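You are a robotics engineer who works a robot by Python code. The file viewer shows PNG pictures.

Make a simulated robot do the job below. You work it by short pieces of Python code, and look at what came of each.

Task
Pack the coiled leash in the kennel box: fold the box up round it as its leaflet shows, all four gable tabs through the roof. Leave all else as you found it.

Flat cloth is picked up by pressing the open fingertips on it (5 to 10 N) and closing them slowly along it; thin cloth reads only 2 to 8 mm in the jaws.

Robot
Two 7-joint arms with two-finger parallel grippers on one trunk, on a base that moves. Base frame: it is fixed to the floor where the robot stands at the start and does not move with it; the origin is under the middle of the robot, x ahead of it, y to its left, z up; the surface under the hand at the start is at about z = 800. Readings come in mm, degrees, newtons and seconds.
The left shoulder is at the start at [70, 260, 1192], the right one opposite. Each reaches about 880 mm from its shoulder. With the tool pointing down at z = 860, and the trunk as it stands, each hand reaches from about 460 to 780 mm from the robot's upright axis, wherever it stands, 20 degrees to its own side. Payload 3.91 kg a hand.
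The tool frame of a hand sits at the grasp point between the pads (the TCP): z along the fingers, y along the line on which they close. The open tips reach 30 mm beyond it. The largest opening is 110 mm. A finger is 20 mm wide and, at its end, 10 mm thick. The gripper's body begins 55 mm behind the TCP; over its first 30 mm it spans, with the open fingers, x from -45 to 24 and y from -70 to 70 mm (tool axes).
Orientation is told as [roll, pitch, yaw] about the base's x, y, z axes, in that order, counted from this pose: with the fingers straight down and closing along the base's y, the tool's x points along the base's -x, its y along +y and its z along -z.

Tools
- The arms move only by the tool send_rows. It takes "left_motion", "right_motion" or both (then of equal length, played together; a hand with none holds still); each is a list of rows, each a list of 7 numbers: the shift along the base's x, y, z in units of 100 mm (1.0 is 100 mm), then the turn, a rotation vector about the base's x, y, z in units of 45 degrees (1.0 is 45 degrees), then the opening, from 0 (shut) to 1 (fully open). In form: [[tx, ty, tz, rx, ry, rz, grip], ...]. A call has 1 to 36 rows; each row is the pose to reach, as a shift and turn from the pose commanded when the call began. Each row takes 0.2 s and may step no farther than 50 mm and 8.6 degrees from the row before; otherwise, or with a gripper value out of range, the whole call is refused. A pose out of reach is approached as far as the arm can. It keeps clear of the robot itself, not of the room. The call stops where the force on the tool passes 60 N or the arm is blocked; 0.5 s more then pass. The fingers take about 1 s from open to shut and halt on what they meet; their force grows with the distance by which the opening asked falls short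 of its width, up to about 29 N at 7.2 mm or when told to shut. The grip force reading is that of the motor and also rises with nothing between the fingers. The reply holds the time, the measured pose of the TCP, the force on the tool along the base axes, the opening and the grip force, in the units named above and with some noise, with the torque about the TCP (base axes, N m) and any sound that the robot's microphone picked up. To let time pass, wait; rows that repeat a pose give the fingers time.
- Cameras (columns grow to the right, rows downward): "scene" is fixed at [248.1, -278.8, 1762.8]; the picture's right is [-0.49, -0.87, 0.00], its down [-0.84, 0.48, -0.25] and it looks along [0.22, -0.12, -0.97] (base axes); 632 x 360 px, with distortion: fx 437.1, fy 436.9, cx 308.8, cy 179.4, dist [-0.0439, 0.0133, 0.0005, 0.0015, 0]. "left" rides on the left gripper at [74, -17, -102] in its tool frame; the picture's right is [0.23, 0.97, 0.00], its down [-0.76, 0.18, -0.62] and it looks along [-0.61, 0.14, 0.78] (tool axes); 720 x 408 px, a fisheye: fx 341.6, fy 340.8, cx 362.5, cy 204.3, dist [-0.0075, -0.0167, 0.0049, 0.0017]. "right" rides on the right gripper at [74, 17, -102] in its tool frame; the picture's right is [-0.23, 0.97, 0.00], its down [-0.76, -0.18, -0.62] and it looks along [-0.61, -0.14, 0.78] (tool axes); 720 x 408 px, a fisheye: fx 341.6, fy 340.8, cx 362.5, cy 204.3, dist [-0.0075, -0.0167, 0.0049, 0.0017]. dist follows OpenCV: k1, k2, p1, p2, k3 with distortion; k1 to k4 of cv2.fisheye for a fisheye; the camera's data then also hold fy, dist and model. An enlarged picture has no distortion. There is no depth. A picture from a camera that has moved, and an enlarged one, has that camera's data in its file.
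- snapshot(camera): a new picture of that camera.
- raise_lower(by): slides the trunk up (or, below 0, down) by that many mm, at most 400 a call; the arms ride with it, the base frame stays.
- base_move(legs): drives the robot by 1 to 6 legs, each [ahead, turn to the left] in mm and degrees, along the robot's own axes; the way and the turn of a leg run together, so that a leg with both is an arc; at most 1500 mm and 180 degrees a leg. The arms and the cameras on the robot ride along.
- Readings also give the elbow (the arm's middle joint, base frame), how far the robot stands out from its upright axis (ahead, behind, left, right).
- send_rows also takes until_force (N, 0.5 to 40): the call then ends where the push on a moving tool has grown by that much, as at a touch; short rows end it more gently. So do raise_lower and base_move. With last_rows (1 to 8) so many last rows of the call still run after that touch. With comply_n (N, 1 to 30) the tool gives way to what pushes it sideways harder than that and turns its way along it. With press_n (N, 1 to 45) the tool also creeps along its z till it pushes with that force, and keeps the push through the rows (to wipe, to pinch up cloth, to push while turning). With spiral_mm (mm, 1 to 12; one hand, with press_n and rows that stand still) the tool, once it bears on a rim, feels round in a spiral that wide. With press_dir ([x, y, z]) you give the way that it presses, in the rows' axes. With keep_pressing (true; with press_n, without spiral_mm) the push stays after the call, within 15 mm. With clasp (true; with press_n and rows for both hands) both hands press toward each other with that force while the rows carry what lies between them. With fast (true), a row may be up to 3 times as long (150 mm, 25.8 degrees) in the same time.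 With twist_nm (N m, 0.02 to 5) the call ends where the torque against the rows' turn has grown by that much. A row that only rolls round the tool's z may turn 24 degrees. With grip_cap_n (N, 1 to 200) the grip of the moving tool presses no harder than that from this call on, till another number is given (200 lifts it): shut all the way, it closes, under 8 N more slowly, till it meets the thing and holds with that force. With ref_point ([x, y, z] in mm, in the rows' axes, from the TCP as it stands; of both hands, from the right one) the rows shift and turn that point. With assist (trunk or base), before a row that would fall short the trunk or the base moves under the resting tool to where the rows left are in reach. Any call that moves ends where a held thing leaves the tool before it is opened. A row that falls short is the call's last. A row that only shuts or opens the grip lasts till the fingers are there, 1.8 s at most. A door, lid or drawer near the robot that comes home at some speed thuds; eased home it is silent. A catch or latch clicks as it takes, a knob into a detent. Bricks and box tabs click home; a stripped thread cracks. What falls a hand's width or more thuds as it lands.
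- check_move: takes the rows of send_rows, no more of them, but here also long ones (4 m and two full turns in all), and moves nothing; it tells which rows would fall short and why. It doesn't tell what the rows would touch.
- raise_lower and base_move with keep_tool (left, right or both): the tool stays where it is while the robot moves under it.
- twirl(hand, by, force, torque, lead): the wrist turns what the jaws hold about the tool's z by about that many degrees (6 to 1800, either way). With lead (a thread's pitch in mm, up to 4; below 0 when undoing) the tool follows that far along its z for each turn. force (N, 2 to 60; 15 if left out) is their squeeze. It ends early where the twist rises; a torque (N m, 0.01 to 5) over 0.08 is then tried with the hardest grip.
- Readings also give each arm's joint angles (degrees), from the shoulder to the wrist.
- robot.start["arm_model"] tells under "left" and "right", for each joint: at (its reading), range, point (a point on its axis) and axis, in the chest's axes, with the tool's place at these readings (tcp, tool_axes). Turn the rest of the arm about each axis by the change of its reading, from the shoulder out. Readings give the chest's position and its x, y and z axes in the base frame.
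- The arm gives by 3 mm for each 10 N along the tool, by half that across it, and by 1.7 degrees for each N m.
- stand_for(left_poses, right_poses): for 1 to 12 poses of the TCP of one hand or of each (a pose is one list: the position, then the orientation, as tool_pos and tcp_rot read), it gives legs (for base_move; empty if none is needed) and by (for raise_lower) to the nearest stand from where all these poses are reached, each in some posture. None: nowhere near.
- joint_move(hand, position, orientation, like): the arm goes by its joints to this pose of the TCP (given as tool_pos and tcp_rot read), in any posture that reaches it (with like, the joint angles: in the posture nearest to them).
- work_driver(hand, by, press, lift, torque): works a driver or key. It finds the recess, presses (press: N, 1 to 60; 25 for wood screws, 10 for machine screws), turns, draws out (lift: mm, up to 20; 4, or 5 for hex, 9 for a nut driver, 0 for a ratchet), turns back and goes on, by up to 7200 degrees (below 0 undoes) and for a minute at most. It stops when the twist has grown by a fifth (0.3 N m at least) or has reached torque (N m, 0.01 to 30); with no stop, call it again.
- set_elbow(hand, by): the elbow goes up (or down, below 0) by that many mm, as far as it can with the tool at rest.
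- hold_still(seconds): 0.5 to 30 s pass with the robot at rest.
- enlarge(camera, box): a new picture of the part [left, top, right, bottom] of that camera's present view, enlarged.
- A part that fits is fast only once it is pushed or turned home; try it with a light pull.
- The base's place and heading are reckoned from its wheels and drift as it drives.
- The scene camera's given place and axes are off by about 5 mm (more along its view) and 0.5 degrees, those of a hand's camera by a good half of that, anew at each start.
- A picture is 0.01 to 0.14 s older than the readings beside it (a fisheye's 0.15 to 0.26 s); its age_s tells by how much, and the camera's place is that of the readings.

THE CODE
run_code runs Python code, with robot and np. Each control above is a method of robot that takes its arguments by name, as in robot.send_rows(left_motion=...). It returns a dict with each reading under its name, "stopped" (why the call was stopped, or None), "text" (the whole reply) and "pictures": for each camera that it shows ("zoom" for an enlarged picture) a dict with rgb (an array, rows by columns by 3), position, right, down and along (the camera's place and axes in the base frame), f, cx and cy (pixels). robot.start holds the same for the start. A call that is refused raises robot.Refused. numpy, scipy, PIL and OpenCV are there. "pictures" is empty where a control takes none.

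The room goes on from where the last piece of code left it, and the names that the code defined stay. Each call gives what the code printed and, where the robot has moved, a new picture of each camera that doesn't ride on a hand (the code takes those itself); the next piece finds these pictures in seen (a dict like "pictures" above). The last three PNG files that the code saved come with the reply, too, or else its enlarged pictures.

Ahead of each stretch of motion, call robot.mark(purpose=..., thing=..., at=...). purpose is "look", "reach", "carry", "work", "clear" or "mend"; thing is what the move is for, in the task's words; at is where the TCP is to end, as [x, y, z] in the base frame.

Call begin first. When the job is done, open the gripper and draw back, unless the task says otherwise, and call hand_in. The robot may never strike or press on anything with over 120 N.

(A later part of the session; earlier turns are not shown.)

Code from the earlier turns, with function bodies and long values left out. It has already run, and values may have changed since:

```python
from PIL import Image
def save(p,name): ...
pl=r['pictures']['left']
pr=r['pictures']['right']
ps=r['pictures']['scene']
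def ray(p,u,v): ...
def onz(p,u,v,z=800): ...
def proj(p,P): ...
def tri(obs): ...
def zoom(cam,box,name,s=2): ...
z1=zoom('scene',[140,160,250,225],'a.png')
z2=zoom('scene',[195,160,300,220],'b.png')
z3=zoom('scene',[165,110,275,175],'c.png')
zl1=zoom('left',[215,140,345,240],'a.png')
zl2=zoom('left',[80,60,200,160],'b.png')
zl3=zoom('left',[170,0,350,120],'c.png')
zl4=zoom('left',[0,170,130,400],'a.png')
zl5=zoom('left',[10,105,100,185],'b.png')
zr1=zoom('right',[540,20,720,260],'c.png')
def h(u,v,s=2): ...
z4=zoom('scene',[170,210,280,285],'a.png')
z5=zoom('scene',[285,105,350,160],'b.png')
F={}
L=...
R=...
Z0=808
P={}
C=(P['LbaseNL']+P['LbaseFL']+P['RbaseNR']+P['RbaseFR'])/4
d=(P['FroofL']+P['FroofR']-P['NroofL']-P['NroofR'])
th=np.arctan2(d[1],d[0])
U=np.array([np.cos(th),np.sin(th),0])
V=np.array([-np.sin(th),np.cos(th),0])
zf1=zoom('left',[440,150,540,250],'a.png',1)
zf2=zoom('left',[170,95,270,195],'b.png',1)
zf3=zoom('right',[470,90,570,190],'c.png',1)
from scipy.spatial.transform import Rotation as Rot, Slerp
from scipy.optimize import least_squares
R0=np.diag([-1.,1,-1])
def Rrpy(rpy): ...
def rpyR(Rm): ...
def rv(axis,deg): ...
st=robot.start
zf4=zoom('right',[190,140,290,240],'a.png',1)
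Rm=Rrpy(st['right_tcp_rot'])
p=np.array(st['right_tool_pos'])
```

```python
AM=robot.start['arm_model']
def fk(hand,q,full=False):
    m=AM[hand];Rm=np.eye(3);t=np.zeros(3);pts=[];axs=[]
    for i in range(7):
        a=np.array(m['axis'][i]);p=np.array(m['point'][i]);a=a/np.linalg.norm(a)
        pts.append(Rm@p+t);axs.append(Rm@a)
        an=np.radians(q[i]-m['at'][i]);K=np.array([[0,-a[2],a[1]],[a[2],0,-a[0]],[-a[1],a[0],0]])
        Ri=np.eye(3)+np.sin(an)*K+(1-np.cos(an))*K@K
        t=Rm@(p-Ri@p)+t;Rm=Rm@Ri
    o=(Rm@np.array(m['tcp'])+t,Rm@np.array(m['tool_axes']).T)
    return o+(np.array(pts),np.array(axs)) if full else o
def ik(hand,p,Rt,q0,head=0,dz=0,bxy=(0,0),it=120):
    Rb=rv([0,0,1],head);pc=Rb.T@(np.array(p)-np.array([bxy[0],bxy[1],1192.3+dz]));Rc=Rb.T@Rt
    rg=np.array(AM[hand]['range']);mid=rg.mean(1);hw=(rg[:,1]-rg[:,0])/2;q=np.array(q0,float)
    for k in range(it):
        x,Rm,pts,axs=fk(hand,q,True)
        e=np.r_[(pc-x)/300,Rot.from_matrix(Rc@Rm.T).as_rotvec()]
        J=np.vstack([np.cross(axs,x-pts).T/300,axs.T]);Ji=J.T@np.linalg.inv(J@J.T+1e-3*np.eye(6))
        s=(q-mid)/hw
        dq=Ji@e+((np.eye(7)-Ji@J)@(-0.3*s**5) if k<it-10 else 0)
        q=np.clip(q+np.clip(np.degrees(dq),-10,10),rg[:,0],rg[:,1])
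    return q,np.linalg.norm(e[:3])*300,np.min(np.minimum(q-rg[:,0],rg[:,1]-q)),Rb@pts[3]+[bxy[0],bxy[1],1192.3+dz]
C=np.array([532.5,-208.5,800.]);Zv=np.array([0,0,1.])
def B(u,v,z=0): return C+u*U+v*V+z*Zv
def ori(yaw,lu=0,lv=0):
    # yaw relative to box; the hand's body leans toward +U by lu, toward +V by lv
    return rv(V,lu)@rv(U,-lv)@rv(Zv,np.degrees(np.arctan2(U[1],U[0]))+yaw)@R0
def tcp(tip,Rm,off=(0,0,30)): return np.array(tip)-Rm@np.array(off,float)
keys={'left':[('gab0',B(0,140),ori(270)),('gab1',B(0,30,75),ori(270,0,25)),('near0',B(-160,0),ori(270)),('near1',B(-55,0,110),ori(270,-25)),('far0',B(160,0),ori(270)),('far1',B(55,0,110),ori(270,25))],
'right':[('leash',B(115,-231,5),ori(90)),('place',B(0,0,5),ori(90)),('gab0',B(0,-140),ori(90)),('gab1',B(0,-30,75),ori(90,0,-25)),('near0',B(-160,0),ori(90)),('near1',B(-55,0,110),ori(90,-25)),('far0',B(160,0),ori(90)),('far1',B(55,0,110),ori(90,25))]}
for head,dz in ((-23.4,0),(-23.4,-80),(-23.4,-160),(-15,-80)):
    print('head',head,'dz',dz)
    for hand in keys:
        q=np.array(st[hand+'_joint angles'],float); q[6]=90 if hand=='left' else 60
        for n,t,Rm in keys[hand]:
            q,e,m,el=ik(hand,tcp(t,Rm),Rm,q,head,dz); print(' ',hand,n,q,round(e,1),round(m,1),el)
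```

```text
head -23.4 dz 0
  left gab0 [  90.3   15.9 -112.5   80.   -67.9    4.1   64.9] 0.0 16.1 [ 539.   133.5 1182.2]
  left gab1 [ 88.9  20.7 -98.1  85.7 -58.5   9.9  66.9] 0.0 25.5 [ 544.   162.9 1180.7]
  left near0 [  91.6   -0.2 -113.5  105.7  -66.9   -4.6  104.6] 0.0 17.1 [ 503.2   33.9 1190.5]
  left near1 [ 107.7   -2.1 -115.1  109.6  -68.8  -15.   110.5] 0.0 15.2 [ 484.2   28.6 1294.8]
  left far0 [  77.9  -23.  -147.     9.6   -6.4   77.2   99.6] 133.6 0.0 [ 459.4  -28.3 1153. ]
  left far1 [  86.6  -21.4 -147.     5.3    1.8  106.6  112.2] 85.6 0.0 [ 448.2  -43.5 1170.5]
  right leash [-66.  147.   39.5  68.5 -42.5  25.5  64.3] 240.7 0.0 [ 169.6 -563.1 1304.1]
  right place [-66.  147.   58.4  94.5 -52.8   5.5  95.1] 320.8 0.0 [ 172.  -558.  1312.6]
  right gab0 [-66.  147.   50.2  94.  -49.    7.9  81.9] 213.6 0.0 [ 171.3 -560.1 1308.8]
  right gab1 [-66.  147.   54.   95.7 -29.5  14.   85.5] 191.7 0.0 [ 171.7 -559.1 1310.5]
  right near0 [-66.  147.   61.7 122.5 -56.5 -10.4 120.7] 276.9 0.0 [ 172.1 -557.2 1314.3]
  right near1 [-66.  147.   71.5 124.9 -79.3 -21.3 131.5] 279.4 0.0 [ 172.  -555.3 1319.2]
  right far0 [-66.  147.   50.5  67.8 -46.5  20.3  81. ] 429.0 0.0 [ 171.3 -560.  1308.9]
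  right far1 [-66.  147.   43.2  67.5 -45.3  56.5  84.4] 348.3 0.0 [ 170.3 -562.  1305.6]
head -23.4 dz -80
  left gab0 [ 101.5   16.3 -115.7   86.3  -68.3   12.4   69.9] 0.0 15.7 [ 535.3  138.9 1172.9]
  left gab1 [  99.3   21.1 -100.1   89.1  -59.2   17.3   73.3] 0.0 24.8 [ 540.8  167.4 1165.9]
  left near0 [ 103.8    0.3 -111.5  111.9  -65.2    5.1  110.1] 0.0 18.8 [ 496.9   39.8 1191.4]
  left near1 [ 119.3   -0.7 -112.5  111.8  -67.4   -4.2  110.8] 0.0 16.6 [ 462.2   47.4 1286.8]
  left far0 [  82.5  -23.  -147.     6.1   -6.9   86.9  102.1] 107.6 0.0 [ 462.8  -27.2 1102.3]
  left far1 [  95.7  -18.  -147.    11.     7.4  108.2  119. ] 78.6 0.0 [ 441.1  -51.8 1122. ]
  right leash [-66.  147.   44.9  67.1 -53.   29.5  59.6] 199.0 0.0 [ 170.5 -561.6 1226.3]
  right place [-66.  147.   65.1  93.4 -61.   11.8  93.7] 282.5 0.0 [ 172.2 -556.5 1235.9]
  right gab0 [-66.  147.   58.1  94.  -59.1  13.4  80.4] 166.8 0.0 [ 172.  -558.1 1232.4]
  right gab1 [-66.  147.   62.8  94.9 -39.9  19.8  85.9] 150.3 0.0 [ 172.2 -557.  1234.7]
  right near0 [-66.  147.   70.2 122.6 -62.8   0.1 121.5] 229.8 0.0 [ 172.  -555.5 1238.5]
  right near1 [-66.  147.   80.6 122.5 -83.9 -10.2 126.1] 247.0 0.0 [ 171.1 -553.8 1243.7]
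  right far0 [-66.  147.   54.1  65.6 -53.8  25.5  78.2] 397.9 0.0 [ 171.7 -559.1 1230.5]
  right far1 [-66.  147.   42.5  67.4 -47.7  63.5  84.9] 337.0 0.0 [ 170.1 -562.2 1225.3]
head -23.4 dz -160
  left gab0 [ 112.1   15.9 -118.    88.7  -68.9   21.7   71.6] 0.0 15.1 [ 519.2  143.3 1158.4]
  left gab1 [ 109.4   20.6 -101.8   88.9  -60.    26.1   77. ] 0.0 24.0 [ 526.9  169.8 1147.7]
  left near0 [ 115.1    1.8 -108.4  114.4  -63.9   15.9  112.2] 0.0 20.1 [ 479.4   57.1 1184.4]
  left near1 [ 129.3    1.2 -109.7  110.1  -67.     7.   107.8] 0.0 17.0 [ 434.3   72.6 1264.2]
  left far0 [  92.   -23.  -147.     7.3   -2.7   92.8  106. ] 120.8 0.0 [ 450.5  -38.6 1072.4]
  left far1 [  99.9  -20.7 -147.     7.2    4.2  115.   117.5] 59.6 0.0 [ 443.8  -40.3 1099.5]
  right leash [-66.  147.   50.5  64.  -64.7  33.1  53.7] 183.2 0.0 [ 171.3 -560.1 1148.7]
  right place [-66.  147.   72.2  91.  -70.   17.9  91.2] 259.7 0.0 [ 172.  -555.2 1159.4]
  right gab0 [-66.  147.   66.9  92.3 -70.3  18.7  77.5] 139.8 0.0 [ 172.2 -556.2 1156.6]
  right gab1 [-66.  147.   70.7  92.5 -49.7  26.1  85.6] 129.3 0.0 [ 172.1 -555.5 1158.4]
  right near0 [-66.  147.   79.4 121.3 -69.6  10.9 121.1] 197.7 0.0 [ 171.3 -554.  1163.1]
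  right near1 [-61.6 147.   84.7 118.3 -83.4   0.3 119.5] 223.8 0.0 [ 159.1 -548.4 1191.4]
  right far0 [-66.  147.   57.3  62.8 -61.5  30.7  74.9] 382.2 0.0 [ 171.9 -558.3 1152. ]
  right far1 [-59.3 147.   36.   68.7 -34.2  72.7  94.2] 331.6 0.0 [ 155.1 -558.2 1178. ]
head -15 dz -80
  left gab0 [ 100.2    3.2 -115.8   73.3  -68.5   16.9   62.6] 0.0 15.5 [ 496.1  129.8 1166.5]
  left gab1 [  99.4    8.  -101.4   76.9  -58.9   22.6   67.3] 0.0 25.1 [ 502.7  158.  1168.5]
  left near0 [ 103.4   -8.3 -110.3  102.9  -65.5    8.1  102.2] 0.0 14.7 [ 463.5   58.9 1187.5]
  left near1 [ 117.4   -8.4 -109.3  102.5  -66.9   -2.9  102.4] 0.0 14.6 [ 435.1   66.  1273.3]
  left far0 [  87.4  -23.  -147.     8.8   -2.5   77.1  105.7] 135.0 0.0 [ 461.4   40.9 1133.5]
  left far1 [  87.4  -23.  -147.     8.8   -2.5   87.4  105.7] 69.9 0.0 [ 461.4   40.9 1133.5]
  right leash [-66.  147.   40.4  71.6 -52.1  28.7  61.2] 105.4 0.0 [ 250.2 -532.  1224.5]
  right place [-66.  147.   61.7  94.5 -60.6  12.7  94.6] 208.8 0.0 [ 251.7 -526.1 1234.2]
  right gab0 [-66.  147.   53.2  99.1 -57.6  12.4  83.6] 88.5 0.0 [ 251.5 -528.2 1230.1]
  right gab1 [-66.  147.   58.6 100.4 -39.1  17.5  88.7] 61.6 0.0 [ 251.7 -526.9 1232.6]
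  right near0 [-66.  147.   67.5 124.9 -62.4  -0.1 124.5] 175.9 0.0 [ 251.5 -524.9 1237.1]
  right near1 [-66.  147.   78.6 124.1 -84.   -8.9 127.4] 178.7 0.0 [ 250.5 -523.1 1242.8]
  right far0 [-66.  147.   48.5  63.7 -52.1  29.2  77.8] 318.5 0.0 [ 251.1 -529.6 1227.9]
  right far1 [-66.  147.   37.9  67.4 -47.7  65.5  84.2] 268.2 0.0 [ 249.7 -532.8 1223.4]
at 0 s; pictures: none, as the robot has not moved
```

```python
def ik(hand,p,Rt,q0,head=0,dz=0,bxy=(0,0),w=0.02):
    Rb=rv([0,0,1],head);pc=Rb.T@(np.array(p)-np.array([bxy[0],bxy[1],1192.3+dz]));Rc=Rb.T@Rt
    rg=np.array(AM[hand]['range']);mid=rg.mean(1);hw=(rg[:,1]-rg[:,0])/2
    def f(q):
        x,Rm=fk(hand,q); return np.r_[(x-pc)/100,3*Rot.from_matrix(Rm@Rc.T).as_rotvec(),w*((q-mid)/hw)**3]
    s=least_squares(f,np.clip(q0,rg[:,0]+.1,rg[:,1]-.1),bounds=(rg[:,0],rg[:,1]),max_nfev=60)
    q=s.x;x,Rm,pts,axs=fk(hand,q,True)
    return q,np.linalg.norm(x-pc),np.min(np.minimum(q-rg[:,0],rg[:,1]-q)),Rb@pts[3]+[bxy[0],bxy[1],1192.3+dz]
seed={'left':[100,15,-110,86,-65,12,70],'right':[100,15,110,86,65,12,70]}
for head,dz in ((-23.4,0),(-23.4,-80),(-15,-80)):
    print('head',head,'dz',dz)
    for hand in keys:
        for n,t,Rm in keys[hand]:
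            best=None
            for sd in ([seed[hand]] if hand=='left' else [[100,15,110,86,65,12,70],[100,15,-110,86,-65,12,70]]):
                o=ik(hand,tcp(t,Rm),Rm,sd,head,dz)
                if best is None or o[1]-o[2]<best[1]-best[2]: best=o
            q,e,m,el=best; print(' ',hand,n,q,round(e,1),round(m,1),el)
n=6
a=tcp(B(115,-231,5),ori(90))-np.array(st['right_tool_pos']); b=tcp(B(0,0,5),ori(90))-np.array(st['right_tool_pos'])
print(robot.check_move(right_motion=[[*(a/100),0,0,66.6/45,1],[*(b/100),0,0,66.6/45,1]])['text'])
```

```text
head -23.4 dz 0
  left gab0 [  92.9   14.8 -118.1   81.1  -63.3    6.8   67.2] 0.0 20.7 [ 537.9  127.9 1196.6]
  left gab1 [  91.2   20.4 -102.7   86.4  -54.6   11.7   68.9] 0.0 29.4 [ 543.9  161.4 1193.5]
  left near0 [  93.9   -1.2 -116.8  106.1  -63.    -3.4  105.6] 0.0 21.0 [ 500.1   28.4 1204.3]
  left near1 [ 110.1   -3.3 -118.2  110.   -65.1  -13.9  111.4] 0.0 18.9 [ 477.1   24.1 1307.6]
  left far0 [  85.7  -18.5 -147.    21.3  -48.9   44.9   62.9] 41.0 0.0 [ 435.2  -52.8 1140.1]
  left far1 [ 101.1  -16.6 -147.    39.9  -57.4   70.1   64.7] 37.5 0.0 [ 444.9  -44.3 1235.7]
  right leash [  88.7    1.9 -131.6   33.9  -62.5   32.7   40.6] 0.0 15.4 [ 312.3 -406.8 1163.6]
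  right place [  90.8  -11.3 -118.1   58.1  -65.9   15.2   72.4] 0.0 11.7 [ 336.7 -319.  1183.2]
  right gab0 [  92.6    9.6 -117.9   78.3  -63.4    8.    69.9] 0.0 20.6 [ 293.5 -449.1 1195.3]
  right gab1 [  91.    15.2 -102.4   83.4  -54.4   11.1   71.2] 0.0 29.6 [ 275.7 -478.4 1192.2]
  right near0 [  93.3   -6.7 -115.6  100.2  -63.9   -1.2  105.9] 0.0 16.3 [ 331.5 -348.  1200.4]
  right near1 [ 109.3   -8.6 -116.7  104.   -66.1  -11.5  111.5] 0.0 14.4 [ 318.8 -329.6 1301.8]
  right far0 [ 83.5 -22.9 147.   16.6  45.4  48.9 157.7] 47.1 0.0 [ 334.3 -284.5 1126.6]
  right far1 [ 101.   -19.5 -147.    38.7  -52.6   71.1   71.4] 43.0 0.0 [ 338.2 -274.3 1233.8]
head -23.4 dz -80
  left gab0 [ 104.    15.2 -120.8   87.3  -63.5   14.7   71.9] 0.0 20.5 [ 531.6  133.8 1187.1]
  left gab1 [ 101.7   20.8 -104.5   89.8  -55.1   18.9   75. ] 0.0 28.9 [ 538.7  166.5 1178.4]
  left near0 [ 106.    -0.6 -114.5  112.2  -61.4    6.   110.8] 0.0 22.4 [ 491.6   36.2 1204.4]
  left near1 [ 121.5   -1.7 -115.5  112.1  -63.7   -3.2  111.6] 0.0 20.3 [ 453.6   44.7 1298.3]
  left far0 [  94.   -18.7 -147.    24.7  -52.6   50.5   62.5] 33.7 0.0 [ 438.1  -55.1 1111.3]
  left far1 [ 110.3  -15.7 -147.    45.3  -55.4   75.6   67.9] 38.8 0.0 [ 438.3  -35.1 1212.9]
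  right leash [  98.5    4.6 -131.1   43.5  -66.1   34.6   43.2] 0.0 15.9 [ 304.9 -422.5 1148.7]
  right place [ 102.1  -10.3 -119.9   66.   -64.7   23.6   78.5] 0.0 12.7 [ 330.9 -323.7 1174.6]
  right gab0 [ 103.6   10.  -120.3   84.6  -63.3   15.9   74.8] 0.0 20.7 [ 285.1 -449.2 1186.3]
  right gab1 [ 101.3   15.6 -104.    86.8  -54.8   18.4   77.5] 0.0 29.2 [ 268.7 -478.4 1178. ]
  right near0 [ 105.5   -6.1 -113.3  106.4  -62.     8.1  111.2] 0.0 16.9 [ 321.1 -347.6 1200.4]
  right near1 [ 121.    -7.1 -114.2  106.2  -64.4   -1.   111.8] 0.0 15.9 [ 289.4 -326.3 1292.9]
  right far0 [  94.   -21.5 -147.    24.4  -50.9   50.2   66.5] 42.1 0.0 [ 340.5 -262.  1110.6]
  right far1 [ 110.1  -18.5 -147.    43.4  -49.3   77.1   75.7] 43.0 0.0 [ 327.8 -276.2 1209.2]
head -15 dz -80
  left gab0 [ 102.5    2.3 -120.6   74.6  -63.8   19.7   65.1] 0.0 20.2 [ 492.8  125.8 1178.7]
  left gab1 [ 101.4    7.7 -105.4   77.8  -54.8   24.4   69.6] 0.0 29.2 [ 500.8  157.5 1179.2]
  left near0 [ 105.3   -9.  -112.8  103.3  -62.2    9.2  103.1] 0.0 14.0 [ 459.3   55.9 1198.3]
  left near1 [ 119.4   -9.1 -111.9  102.9  -63.7   -1.7  103.3] 0.0 13.9 [ 428.2   63.6 1283.3]
  left far0 [  96.7  -23.  -147.    31.2  -41.6   48.3   70.3] 58.6 0.0 [ 423.3  -12.9 1126.3]
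  left far1 [ 110.7  -23.  -147.    42.8  -44.    77.2   76.4] 55.6 0.0 [ 410.2   -9.4 1209. ]
  right leash [ 101.6   22.3 -125.2   62.7  -66.9   23.3   50.2] 0.0 17.1 [ 312.7 -477.3 1167.5]
  right place [ 103.7    2.5 -119.6   80.2  -63.5   18.3   86.7] 0.0 20.5 [ 362.2 -355.4 1187.3]
  right gab0 [ 105.    22.5 -120.9   95.8  -63.8   11.3   80.5] 0.0 20.2 [ 308.6 -476.2 1190.4]
  right gab1 [ 101.7   28.3 -103.6   97.7  -55.6   13.6   82.3] 0.0 28.4 [ 290.8 -504.9 1175.9]
  right near0 [ 106.2    2.4 -115.   115.2  -61.4    4.7  118.9] 0.0 22.6 [ 358.7 -352.2 1205.5]
  right near1 [ 123.1    0.1 -117.9  115.3  -64.5   -2.5  119.9] 0.0 19.5 [ 320.9 -327.4 1307. ]
  right far0 [  94.1  -13.6 -147.    25.4  -55.6   51.1   63.9] 19.6 0.0 [ 379.7 -261.4 1112.7]
  right far1 [ 110.1  -10.4 -147.    46.6  -59.5   75.3   68. ] 26.7 0.0 [ 365.6 -278.7 1214.8]
right hand would fall short: row 1, 2 (row 1: joint 1, 2 at its end (1 is at the shoulder); short by 11.0 mm and 3.0 degrees; another posture of the arm reaches the last pose; with assist the robot looks for a place from which the rows are in reach)
at 0 s; pictures: scene
```

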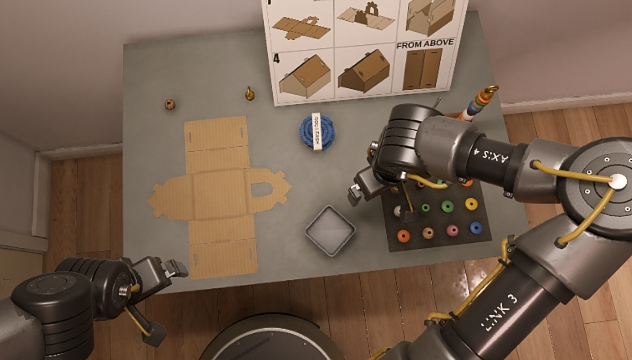

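```python
def uvz(p): p=np.array(p,float)-C; return np.array([p@U,p@V,p[2]])
for dist,dz in ((100,0),(100,-60),(80,-60)):
    head=-23.4;a=np.radians(head);rr=dist/a;bxy=(rr*np.sin(a),rr*(1-np.cos(a)))
    print(dist,dz,np.array(bxy),uvz([*bxy,0]))
    for hand in keys:
        for n,t,Rm in keys[hand]:
            if (hand=='left' and n[:3]=='far') or (hand=='right' and n[:4]=='near'): continue
            q,e,m,el=ik(hand,tcp(t,Rm),Rm,seed['left'],head,dz,bxy); print(' ',hand,n,q,round(e,1),round(m,1),uvz(el))
print('tower top',tri([(ps,*h(985,180)),(pr,28,372)]), 'tower base',onz(pr,112,222,835), 'block',onz(pr,115,157,830),onz(pr,85,190,830),onz(pr,222,170,830))
print('rod top ray',[onz(ps,*h(879,197),z) for z in (900,950,1000)])
print('leg',[uvz(onz(pl,370,22,z)) for z in (0,)],'corner',uvz(onz(pl,457,128,800)))
print('base front',[onz(ps,*h(550,626),z) for z in (200,300)])
print('leaflet 4 corner',tri([(ps,*h(537,107)),(zl4,*h(478,319))]))
q0=np.array(st['right_joint angles'],float)
Rt=Rrpy([0,0,90]);q1=ik('right',[588,-231,930],Rt,seed['left'])[0];print(q1)
for s in np.linspace(0,1,9):
    x,Rm,pts,ax=fk('right',q0+(q1-q0)*s,True);print(x+[0,0,1192],Rm[:,2],pts[3]+[0,0,1192])
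```

```text
100 0 [ 97.2 -20.1] [-474.3    0.  -800. ]
  left gab0 [  94.4   16.8 -118.6  105.2  -62.5   -2.8   86.6] 0.0 21.5 [-34.3 344.  406. ]
  left gab1 [  90.6   23.1 -101.6  109.1  -54.2   -1.    84.8] 0.0 29.8 [-44.3 380.8 390.1]
  left near0 [  93.2   -9.7 -116.3  119.5  -64.8  -10.   126.2] 0.0 13.3 [-35.9 169.3 399.1]
  left near1 [ 115.   -14.3 -116.9  124.5  -67.3  -14.8  135.8] 0.0 8.7 [-72.4 140.1 531.5]
  right leash [  93.3   22.2 -118.3   78.8  -63.9    8.1   57.7] 0.0 20.1 [ -43.6 -377.4  398.6]
  right place [  93.8   -3.3 -116.2   90.6  -63.5    3.6   93.8] 0.0 19.7 [ -28.3 -210.   403.9]
  right gab0 [  94.4   17.  -118.6  105.2  -62.5   -2.8   86.5] 0.0 21.5 [ -34.6 -344.1  406.1]
  right gab1 [  90.6   23.2 -101.6  109.2  -54.2   -1.    84.7] 0.0 29.8 [ -44.7 -380.9  390.2]
  right far0 [  88.9  -19.  -137.1   34.5  -58.    36.2   64.6] 0.1 4.0 [ -54.1 -116.6  363.4]
  right far1 [ 105.6  -17.1 -142.3   55.   -53.5   67.2   76. ] 0.0 4.7 [ -55.1 -130.1  464.8]
100 -60 [ 97.2 -20.1] [-474.3    0.  -800. ]
  left gab0 [ 103.3   17.1 -119.1  110.   -62.3    3.8   90.5] 0.0 21.7 [-41.2 345.8 402.9]
  left gab1 [  99.3   23.3 -101.7  112.   -54.3    5.2   90.5] 0.0 29.7 [-48.6 382.5 384.2]
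  left near0 [ 103.4   -9.4 -112.4  124.7  -62.4   -2.4  130.8] 0.0 13.6 [-43.  170.6 406.2]
  left near1 [ 124.7  -11.4 -112.4  126.5  -64.7   -6.3  134.7] 0.0 11.6 [-97.4 157.3 530.5]
  right leash [ 101.8   22.5 -121.3   83.7  -64.5   13.7   61.2] 0.0 19.5 [ -49.  -379.9  390.2]
  right place [ 102.6   -2.9 -115.9   95.4  -62.5   10.1   97.9] 0.0 20.1 [ -34.2 -212.6  401.5]
  right gab0 [ 103.3   17.2 -119.1  110.   -62.3    3.7   90.4] 0.0 21.7 [ -41.5 -345.8  403. ]
  right gab1 [  99.3   23.5 -101.7  112.   -54.3    5.2   90.4] 0.0 29.7 [ -49.  -382.6  384.2]
  right far0 [  96.4  -16.6 -131.8   41.4  -62.5   35.8   64.7] 0.0 6.4 [ -48.5 -129.4  351.5]
  right far1 [ 113.3  -16.7 -143.    58.5  -50.4   72.7   79.1] 0.0 4.0 [ -66.7 -133.2  450.8]
80 -60 [ 77.8 -16.1] [-493.7   -4.  -800. ]
  left gab0 [ 103.1   17.2 -119.2  105.7  -62.5    5.4   86.6] 0.0 21.5 [-60.5 342.5 401. ]
  left gab1 [  99.2   23.3 -102.   107.9  -54.4    7.5   87.1] 0.0 29.6 [-67.9 378.3 383.5]
  left near0 [ 103.4   -7.2 -113.   122.4  -62.2   -1.4  126.5] 0.0 15.8 [-59.3 180.7 406.5]
  left near1 [ 123.5   -9.3 -113.5  124.   -64.6   -6.4  130. ] 0.0 13.7 [-109.4  167.5  525.5]
  right leash [ 101.    19.9 -121.7   77.3  -64.7   16.    58.1] 0.0 19.3 [ -62.7 -367.7  386.1]
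  right place [ 102.1   -3.8 -116.3   90.2  -62.8   12.    94.1] 0.0 19.2 [ -53.8 -210.9  398. ]
  right gab0 [ 103.    16.2 -119.1  105.2  -62.4    5.6   87.2] 0.0 21.6 [ -59.1 -343.   401.2]
  right gab1 [  99.2   22.3 -102.   107.3  -54.3    7.3   87.6] 0.0 29.7 [ -65.9 -379.   383.8]
  right far0 [  95.9  -21.1 -146.6   34.9  -51.7   48.8   71. ] 0.1 0.4 [ -76.4 -111.2  342.4]
  right far1 [ 110.5  -19.9 -147.    49.5  -55.    77.6   72.3] 3.1 0.0 [ -87.2 -118.7  430.8]
tower top (array([ 394.2, -754.3, 1022.8]), [np.float64(0.335743877190611), np.float64(0.33574387719049814)]) tower base [ 408.3 -784.2  835. ] block [ 345.3 -727.4  830. ] [ 364.7 -799.6  830. ] [ 388.7 -625.4  830. ]
rod top ray [array([ 458.8, -720.8,  900. ]), array([ 446.6, -695.2,  950. ]), array([ 434.4, -669.6, 1000. ])]
leg [array([-149. ,  152.4, -800. ])] corner [-196.5  215.4    0. ]
base front [array([ 243. , -141.1,  200. ]), array([ 243.3, -149.9,  300. ])]
leaflet 4 corner (array([ 712.2, -448.4,  933.3]), [np.float64(4.985692802087848), np.float64(4.985692802087899)])
[ 106.6   22.5 -122.8   85.8  -64.8   17.1   62.7]
[ 353.4 -500.7  946.9] [ 0.  0. -1.] [ 173.4 -596.6 1333.6]
[ 333.5 -525.5  915.9] [ 0.   0.1 -1. ] [ 115.  -627.  1277.7]
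[ 333.2 -503.4  867. ] [ 0.1  0.3 -0.9] [  96.4 -638.4 1202.4]
[ 357.3 -443.7  823.6] [ 0.1  0.5 -0.9] [ 121.8 -630.8 1130.3]
[ 396.1 -364.9  801.4] [ 0.   0.6 -0.8] [ 183.4 -605.2 1083. ]
[ 437.6 -289.   802.6] [-0.1  0.6 -0.8] [ 264.2 -564.1 1075. ]
[ 479.  -235.5  821.9] [-0.2  0.5 -0.9] [ 342.9 -510.6 1110.6]
[ 527.4 -216.1  859.6] [-0.1  0.3 -0.9] [ 399.3 -448.2 1183.5]
[ 588.  -231.   929.7] [ 0.  0. -1.] [ 419.2 -380.3 1279. ]
at 0 s; pictures: none, as the robot has not moved
```

```python
keys={'left':[('gab0',B(0,140),ori(270)),('gab1',B(0,30,75),ori(270,0,25)),('near0',B(-152,20),ori(270,-3)),('near1',B(-107,35,53),ori(270,0,20)),('near2',B(-50,35,106),ori(270,0,20)),('near3',B(-35,10,75),ori(270,-20,25))],
'right':[('leash',B(115,-231,5),ori(90)),('place',B(0,0,5),ori(90)),('far0',B(155,-20),ori(90,3)),('far1',B(107,-35,53),ori(90,0,-20)),('far2',B(50,-35,106),ori(90,0,-20)),('far3',B(35,-10,75),ori(90,20,-25))]}
for dist,head in ((100,-23.4),(112,-23.4),(112,-19),(100,-18)):
    a=np.radians(head);rr=dist/a;bxy=(rr*np.sin(a),rr*(1-np.cos(a)))
    print(dist,head,np.array(bxy),uvz([*bxy,0]),np.linalg.norm(uvz([*bxy,0])[:2]-[-149,152]))
    for hand in keys:
        for n,t,Rm in keys[hand]:
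            q,e,m,el=ik(hand,tcp(t,Rm),Rm,seed['left'],head,0,bxy); print(' ',hand,n,q,round(e,1),round(m,1),uvz(el))
zz=zoom('left',[320,0,440,90],'a.png',1)
zz2=zoom('scene',[180,280,370,360],'b.png',2)
```

```text
100 -23.4 [ 97.2 -20.1] [-474.3    0.  -800. ] 359.02650613359225
  left gab0 [  94.4   16.8 -118.6  105.2  -62.5   -2.8   86.6] 0.0 21.5 [-34.3 344.  406. ]
  left gab1 [  90.6   23.1 -101.6  109.1  -54.2   -1.    84.8] 0.0 29.8 [-44.3 380.8 390.1]
  left near0 [  94.1   -8.4 -118.2  123.   -65.1  -14.   127.9] 0.0 14.6 [-33.9 178.4 404.4]
  left near1 [  91.7   18.2 -107.5  128.4  -56.   -15.   104.6] 0.0 15.6 [-35.6 350.8 393.7]
  left near2 [  99.3   20.2 -105.1  120.7  -55.7   -1.8   99.5] 0.0 23.3 [-42.4 363.2 443.2]
  left near3 [  91.    17.9 -105.8  127.2  -55.6  -33.3   95.9] 0.0 16.8 [-35.  348.2 390.1]
  right leash [  93.3   22.2 -118.3   78.8  -63.9    8.1   57.7] 0.0 20.1 [ -43.6 -377.4  398.6]
  right place [  93.8   -3.3 -116.2   90.6  -63.5    3.6   93.8] 0.0 19.7 [ -28.3 -210.   403.9]
  right far0 [  89.4  -17.  -137.8   35.8  -58.5   39.1   63.2] 0.1 6.0 [ -49.  -129.2  365.8]
  right far1 [  91.1   13.9 -105.7   79.8  -56.3   11.5   68.7] 0.0 27.7 [ -30.  -321.9  391.1]
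  right far2 [  98.4   18.2 -105.7   98.4  -55.9    9.2   82.4] 0.0 28.1 [ -38.5 -349.9  438.3]
  right far3 [  92.2   13.1 -107.3   80.7  -55.    31.    78.4] 0.0 29.0 [ -29.2 -316.7  397.8]
112 -23.4 [108.9 -22.6] [-462.6    2.4 -800. ] 347.442440250727
  left gab0 [  94.5   16.7 -118.8  107.6  -62.5   -3.9   88.9] 0.0 21.5 [-22.4 345.3 406.5]
  left gab1 [  90.6   23.  -101.6  111.5  -54.2   -2.5   86.7] 0.0 29.8 [-32.5 382.7 389.9]
  left near0 [  94.    -9.9 -118.2  124.3  -65.5  -14.7  130.7] 0.0 13.1 [-24.6 170.8 403.3]
  left near1 [  91.9   17.1 -108.1  130.3  -55.9  -16.5  107.2] 0.0 13.7 [-22.2 345.7 395.1]
  left near2 [  99.4   19.7 -105.1  122.9  -55.7   -3.1  101.8] 0.0 21.1 [-29.9 361.9 444.4]
  left near3 [  91.9   16.3 -107.2  129.1  -55.9  -34.8   99.2] 0.0 14.9 [-21.2 340.9 395.3]
  right leash [  93.6   23.7 -118.3   82.5  -63.7    6.7   59.6] 0.0 20.3 [ -35.1 -384.3  400.4]
  right place [  94.    -2.9 -116.3   93.6  -63.3    2.4   96.1] 0.0 20.1 [ -16.3 -210.4  405.3]
  right far0 [  89.4  -13.8 -129.    40.5  -63.7   30.7   60.8] 0.0 9.2 [ -31.4 -143.5  369.5]
  right far1 [  91.1   15.3 -105.5   83.4  -56.2    9.9   70.5] 0.0 27.8 [ -19.8 -328.1  391.4]
  right far2 [  98.5   19.1 -105.6  101.4  -55.9    7.9   84.2] 0.0 28.1 [ -28.4 -353.2  438.7]
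  right far3 [  92.    14.6 -106.5   84.3  -54.8   29.1   80.1] 0.0 29.2 [ -19.  -323.6  396.5]
112 -19 [110.  -18.4] [-463.3    6.7 -800. ] 346.269179646817
  left gab0 [  94.3   10.6 -118.2  102.3  -62.3   -1.4   85.9] 0.0 21.7 [-41. 343. 406.]
  left gab1 [  90.8   16.7 -101.7  106.2  -53.9   -0.    84.2] 0.0 30.1 [-49.6 379.7 391.2]
  left near0 [  93.5  -12.9 -116.5  119.9  -66.1  -12.6  125.6] 0.0 10.1 [-43.3 188.2 400.4]
  left near1 [  91.6   12.4 -106.9  125.7  -55.9  -13.7  103.8] 0.0 18.3 [-42.7 352.8 393.8]
  left near2 [  99.2   14.1 -104.5  117.8  -55.3   -0.8   98.7] 0.0 26.2 [-48.8 363.2 444.3]
  left near3 [  90.6   12.2 -105.   124.5  -55.5  -32.1   94.7] 0.0 19.5 [-42.4 351.1 388.4]
  right leash [  93.9   31.2 -118.    88.1  -64.1    4.2   61.4] 0.0 19.9 [ -23.6 -393.3  401.2]
  right place [  94.6    2.8 -117.1   99.3  -62.7    0.4   99.8] 0.0 21.3 [   3.6 -208.7  408.7]
  right far0 [  90.3   -3.6 -121.8   52.   -65.5   21.9   63.9] 0.0 18.5 [  -2.6 -168.3  378.4]
  right far1 [  91.1   22.5 -105.1   89.5  -56.2    7.3   72.8] 0.0 27.8 [  -4.8 -336.3  391.2]
  right far2 [  98.6   25.8 -105.6  106.7  -56.4    5.7   86.4] 0.0 27.6 [ -13.4 -357.6  437.5]
  right far3 [  91.5   22.  -105.4   90.3  -54.8   26.2   82.2] 0.0 29.2 [  -4.  -332.8  393.9]
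100 -18 [ 98.4 -15.6] [-475.     4.6 -800. ] 357.80462835819026
  left gab0 [  94.1    9.3 -118.    98.5  -62.4    0.2   82.8] 0.0 21.6 [-57.  340.  404.9]
  left gab1 [  90.9   15.3 -101.8  102.6  -53.8    2.    81.7] 0.0 30.2 [-65.3 376.  391.7]
  left near0 [  93.5  -12.3 -116.3  117.5  -65.8  -11.6  121.9] 0.0 10.7 [-57.5 197.5 400.8]
  left near1 [  91.4   12.3 -106.3  122.7  -55.9  -11.7  100.6] 0.0 21.3 [-60.4 357.4 392.9]
  left near2 [  99.    13.3 -104.5  114.5  -55.2    1.    95.7] 0.0 28.8 [-65.4 363.2 443.4]
  left near3 [  89.7   12.5 -103.6  121.5  -55.1  -30.2   90.7] 0.0 22.5 [-60.7 357.9 383. ]
  right leash [  93.8   31.5 -118.    86.   -64.2    5.    60.2] 0.0 19.8 [ -29.1 -389.4  400.2]
  right place [  94.5    3.8 -117.2   97.7  -62.7    1.    98.4] 0.0 21.3 [  -3.8 -209.1  408.4]
  right far0 [  90.    -4.  -123.1   48.3  -65.5   23.9   62. ] 0.0 18.5 [ -12.  -160.2  375.4]
  right far1 [  91.    22.9 -105.1   87.4  -56.4    8.3   71.6] 0.0 27.6 [ -11.2 -332.9  391. ]
  right far2 [  98.6   26.5 -105.8  104.9  -56.5    6.5   85.2] 0.0 27.5 [ -20.  -356.   436.9]
  right far3 [  91.7   22.3 -105.8   88.3  -55.    27.3   81.1] 0.0 29.0 [ -10.4 -329.   394.8]
at 0 s; pictures: a.png, b.png
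```

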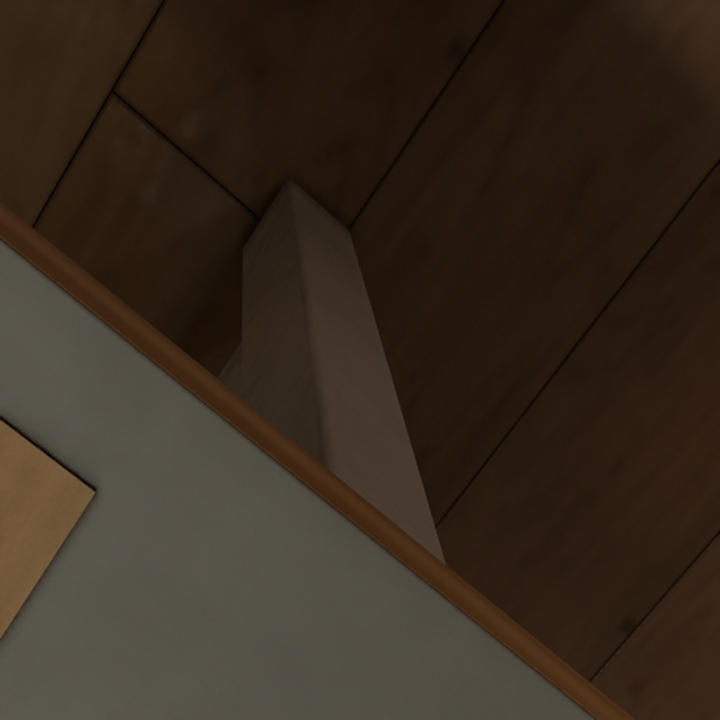

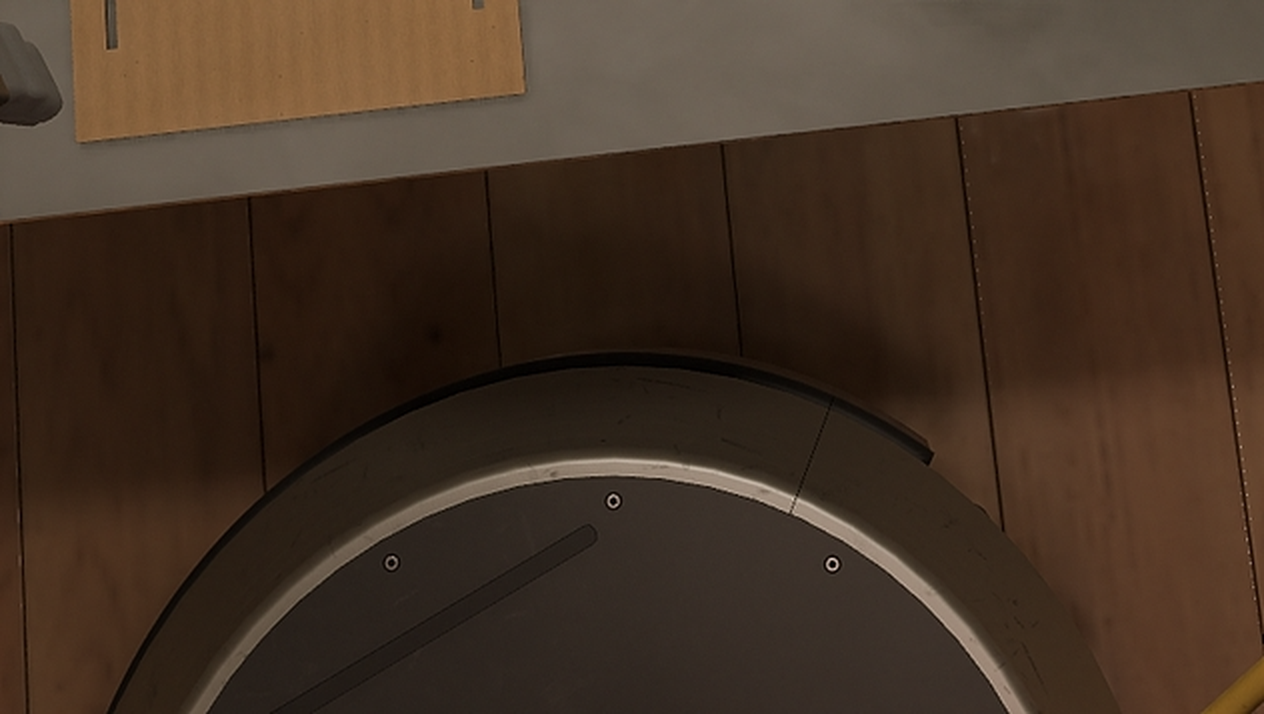

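```python
print('leg corner',uvz(onz(zz,243,247,0)))
LE=onz(z5,*h(624,340),832);print(LE)
robot.mark(purpose='reach',thing='coiled leash',at=[float(LE[0]),float(LE[1]),835])
def rep(r,hands=('left','right')):
    global last
    last=r
    print('t',r.get('clock'),'stopped',r['stopped'])
    for hd in hands:
        Rm=Rrpy(r[hd+'_tcp_rot']);f=np.array(r[hd+'_ft_force'])
        print(hd,'tcp',r[hd+'_tool_pos'],r[hd+'_tcp_rot'],'tip uvz',uvz(np.array(r[hd+'_tool_pos'])+Rm[:,2]*30),'F uvz',np.array([f@U,f@V,f[2]]),'T',r[hd+'_torque'],'w',r[hd+'_gripper_width'],r[hd+'_gripper_force'],'q',r[hd+'_joint angles'])
    known=('left_','right_','clock','trunk travel','robot x','stands out','chest ')
    for ln in r['text'].split('\n'):
        if ln.strip() and not ln.startswith(known): print('  >',ln)
r=robot.joint_move(hand='right',position=[574,-271,946],orientation=[0,0,86.6],like=[106,28,-122,87,-65,17,65]); print(r['text'])
```

```text
leg corner [-128.4  131.7 -800. ]
[ 544.9 -468.3  832. ]
clock: 5.1
left_tool_pos: [384.2, -50.5, 1021.1]
left_tcp_rot: [0.1, 0.1, 0.0]
left_ft_force: [-0.2, 0.3, 0.6]
left_torque: [-0.01, -0.02, 0.0]
left_gripper_width: 110.4
left_gripper_force: 0.1
left_joint angles: [132.9, -12.4, -119.7, 110.6, -39.1, 26.8, -145.9]
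left_elbow: [348.1, 152.3, 1428.2]
right_tool_pos: [575.8, -270.9, 945.8]
right_tcp_rot: [0.2, -0.2, 86.6]
right_ft_force: [-0.3, -0.1, -0.2]
right_torque: [0.01, 0.01, 0.0]
right_gripper_width: 110.0
right_gripper_force: 0.1
right_joint angles: [107.0, 29.6, -118.1, 89.7, -70.5, 15.0, 62.4]
right_elbow: [401.1, -421.9, 1279.5]
trunk travel left (down, up): [-702.0, 238.0]
robot x, y, heading: [-0.1, 1.7, 0.1]
stands out: [645.0, 284.0, 328.0, 505.0]
chest position: [-0.7, 0.7, 1192.2]
chest axes: [[1.0, 0.0, -0.0001], [0.0, 1.0, 0.0003], [0.0001, -0.0003, 1.0]]
at 5 s; pictures: scene
```

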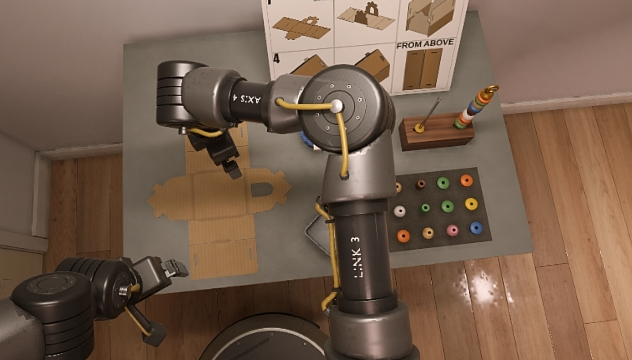

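```python
cal=[]
def snap(cam,name=None,s=2):
    r=robot.snapshot(camera=cam);p=r['pictures'][cam]
    if name:
        im=Image.fromarray(p['rgb']); im.resize((im.width*s,im.height*s),Image.LANCZOS).save(name)
    return p
pr1=snap('right','a.png'); st1=r
r=robot.base_move(legs=[[100,-20]]); rep(r); print(r['robot x, y, heading'],r['chest position'],r['chest axes']); st2=r
pr2=snap('right','b.png'); pl2=snap('left','c.png')
```

```text
t 7.3 stopped None
left tcp [438.7, -199.8, 1021.9] [0.1, 0.0, -20.9] tip uvz [-89.5 -29.2 191.9] F uvz [-0.1  0.5 -0.1] T [-0.05, 0.01, -0.06] w 110.4 0.0 q [133.0, -12.4, -119.6, 110.6, -39.2, 26.8, -145.9]
right tcp [537.4, -474.5, 946.2] [0.0, -0.3, 65.7] tip uvz [ 110.1 -242.   116.2] F uvz [-0.3  0.1  0.1] T [0.01, -0.01, 0.0] w 110.0 0.0 q [107.8, 29.3, -119.7, 90.0, -69.2, 15.7, 62.9]
[100.1, -14.3, -21.2] [98.1, -17.2, 1189.9] [[0.9343, -0.3565, 0.0004], [0.3565, 0.9343, -0.0004], [-0.0002, 0.0005, 1.0]]
at 7 s; pictures: scene, a.png, b.png, c.png
```

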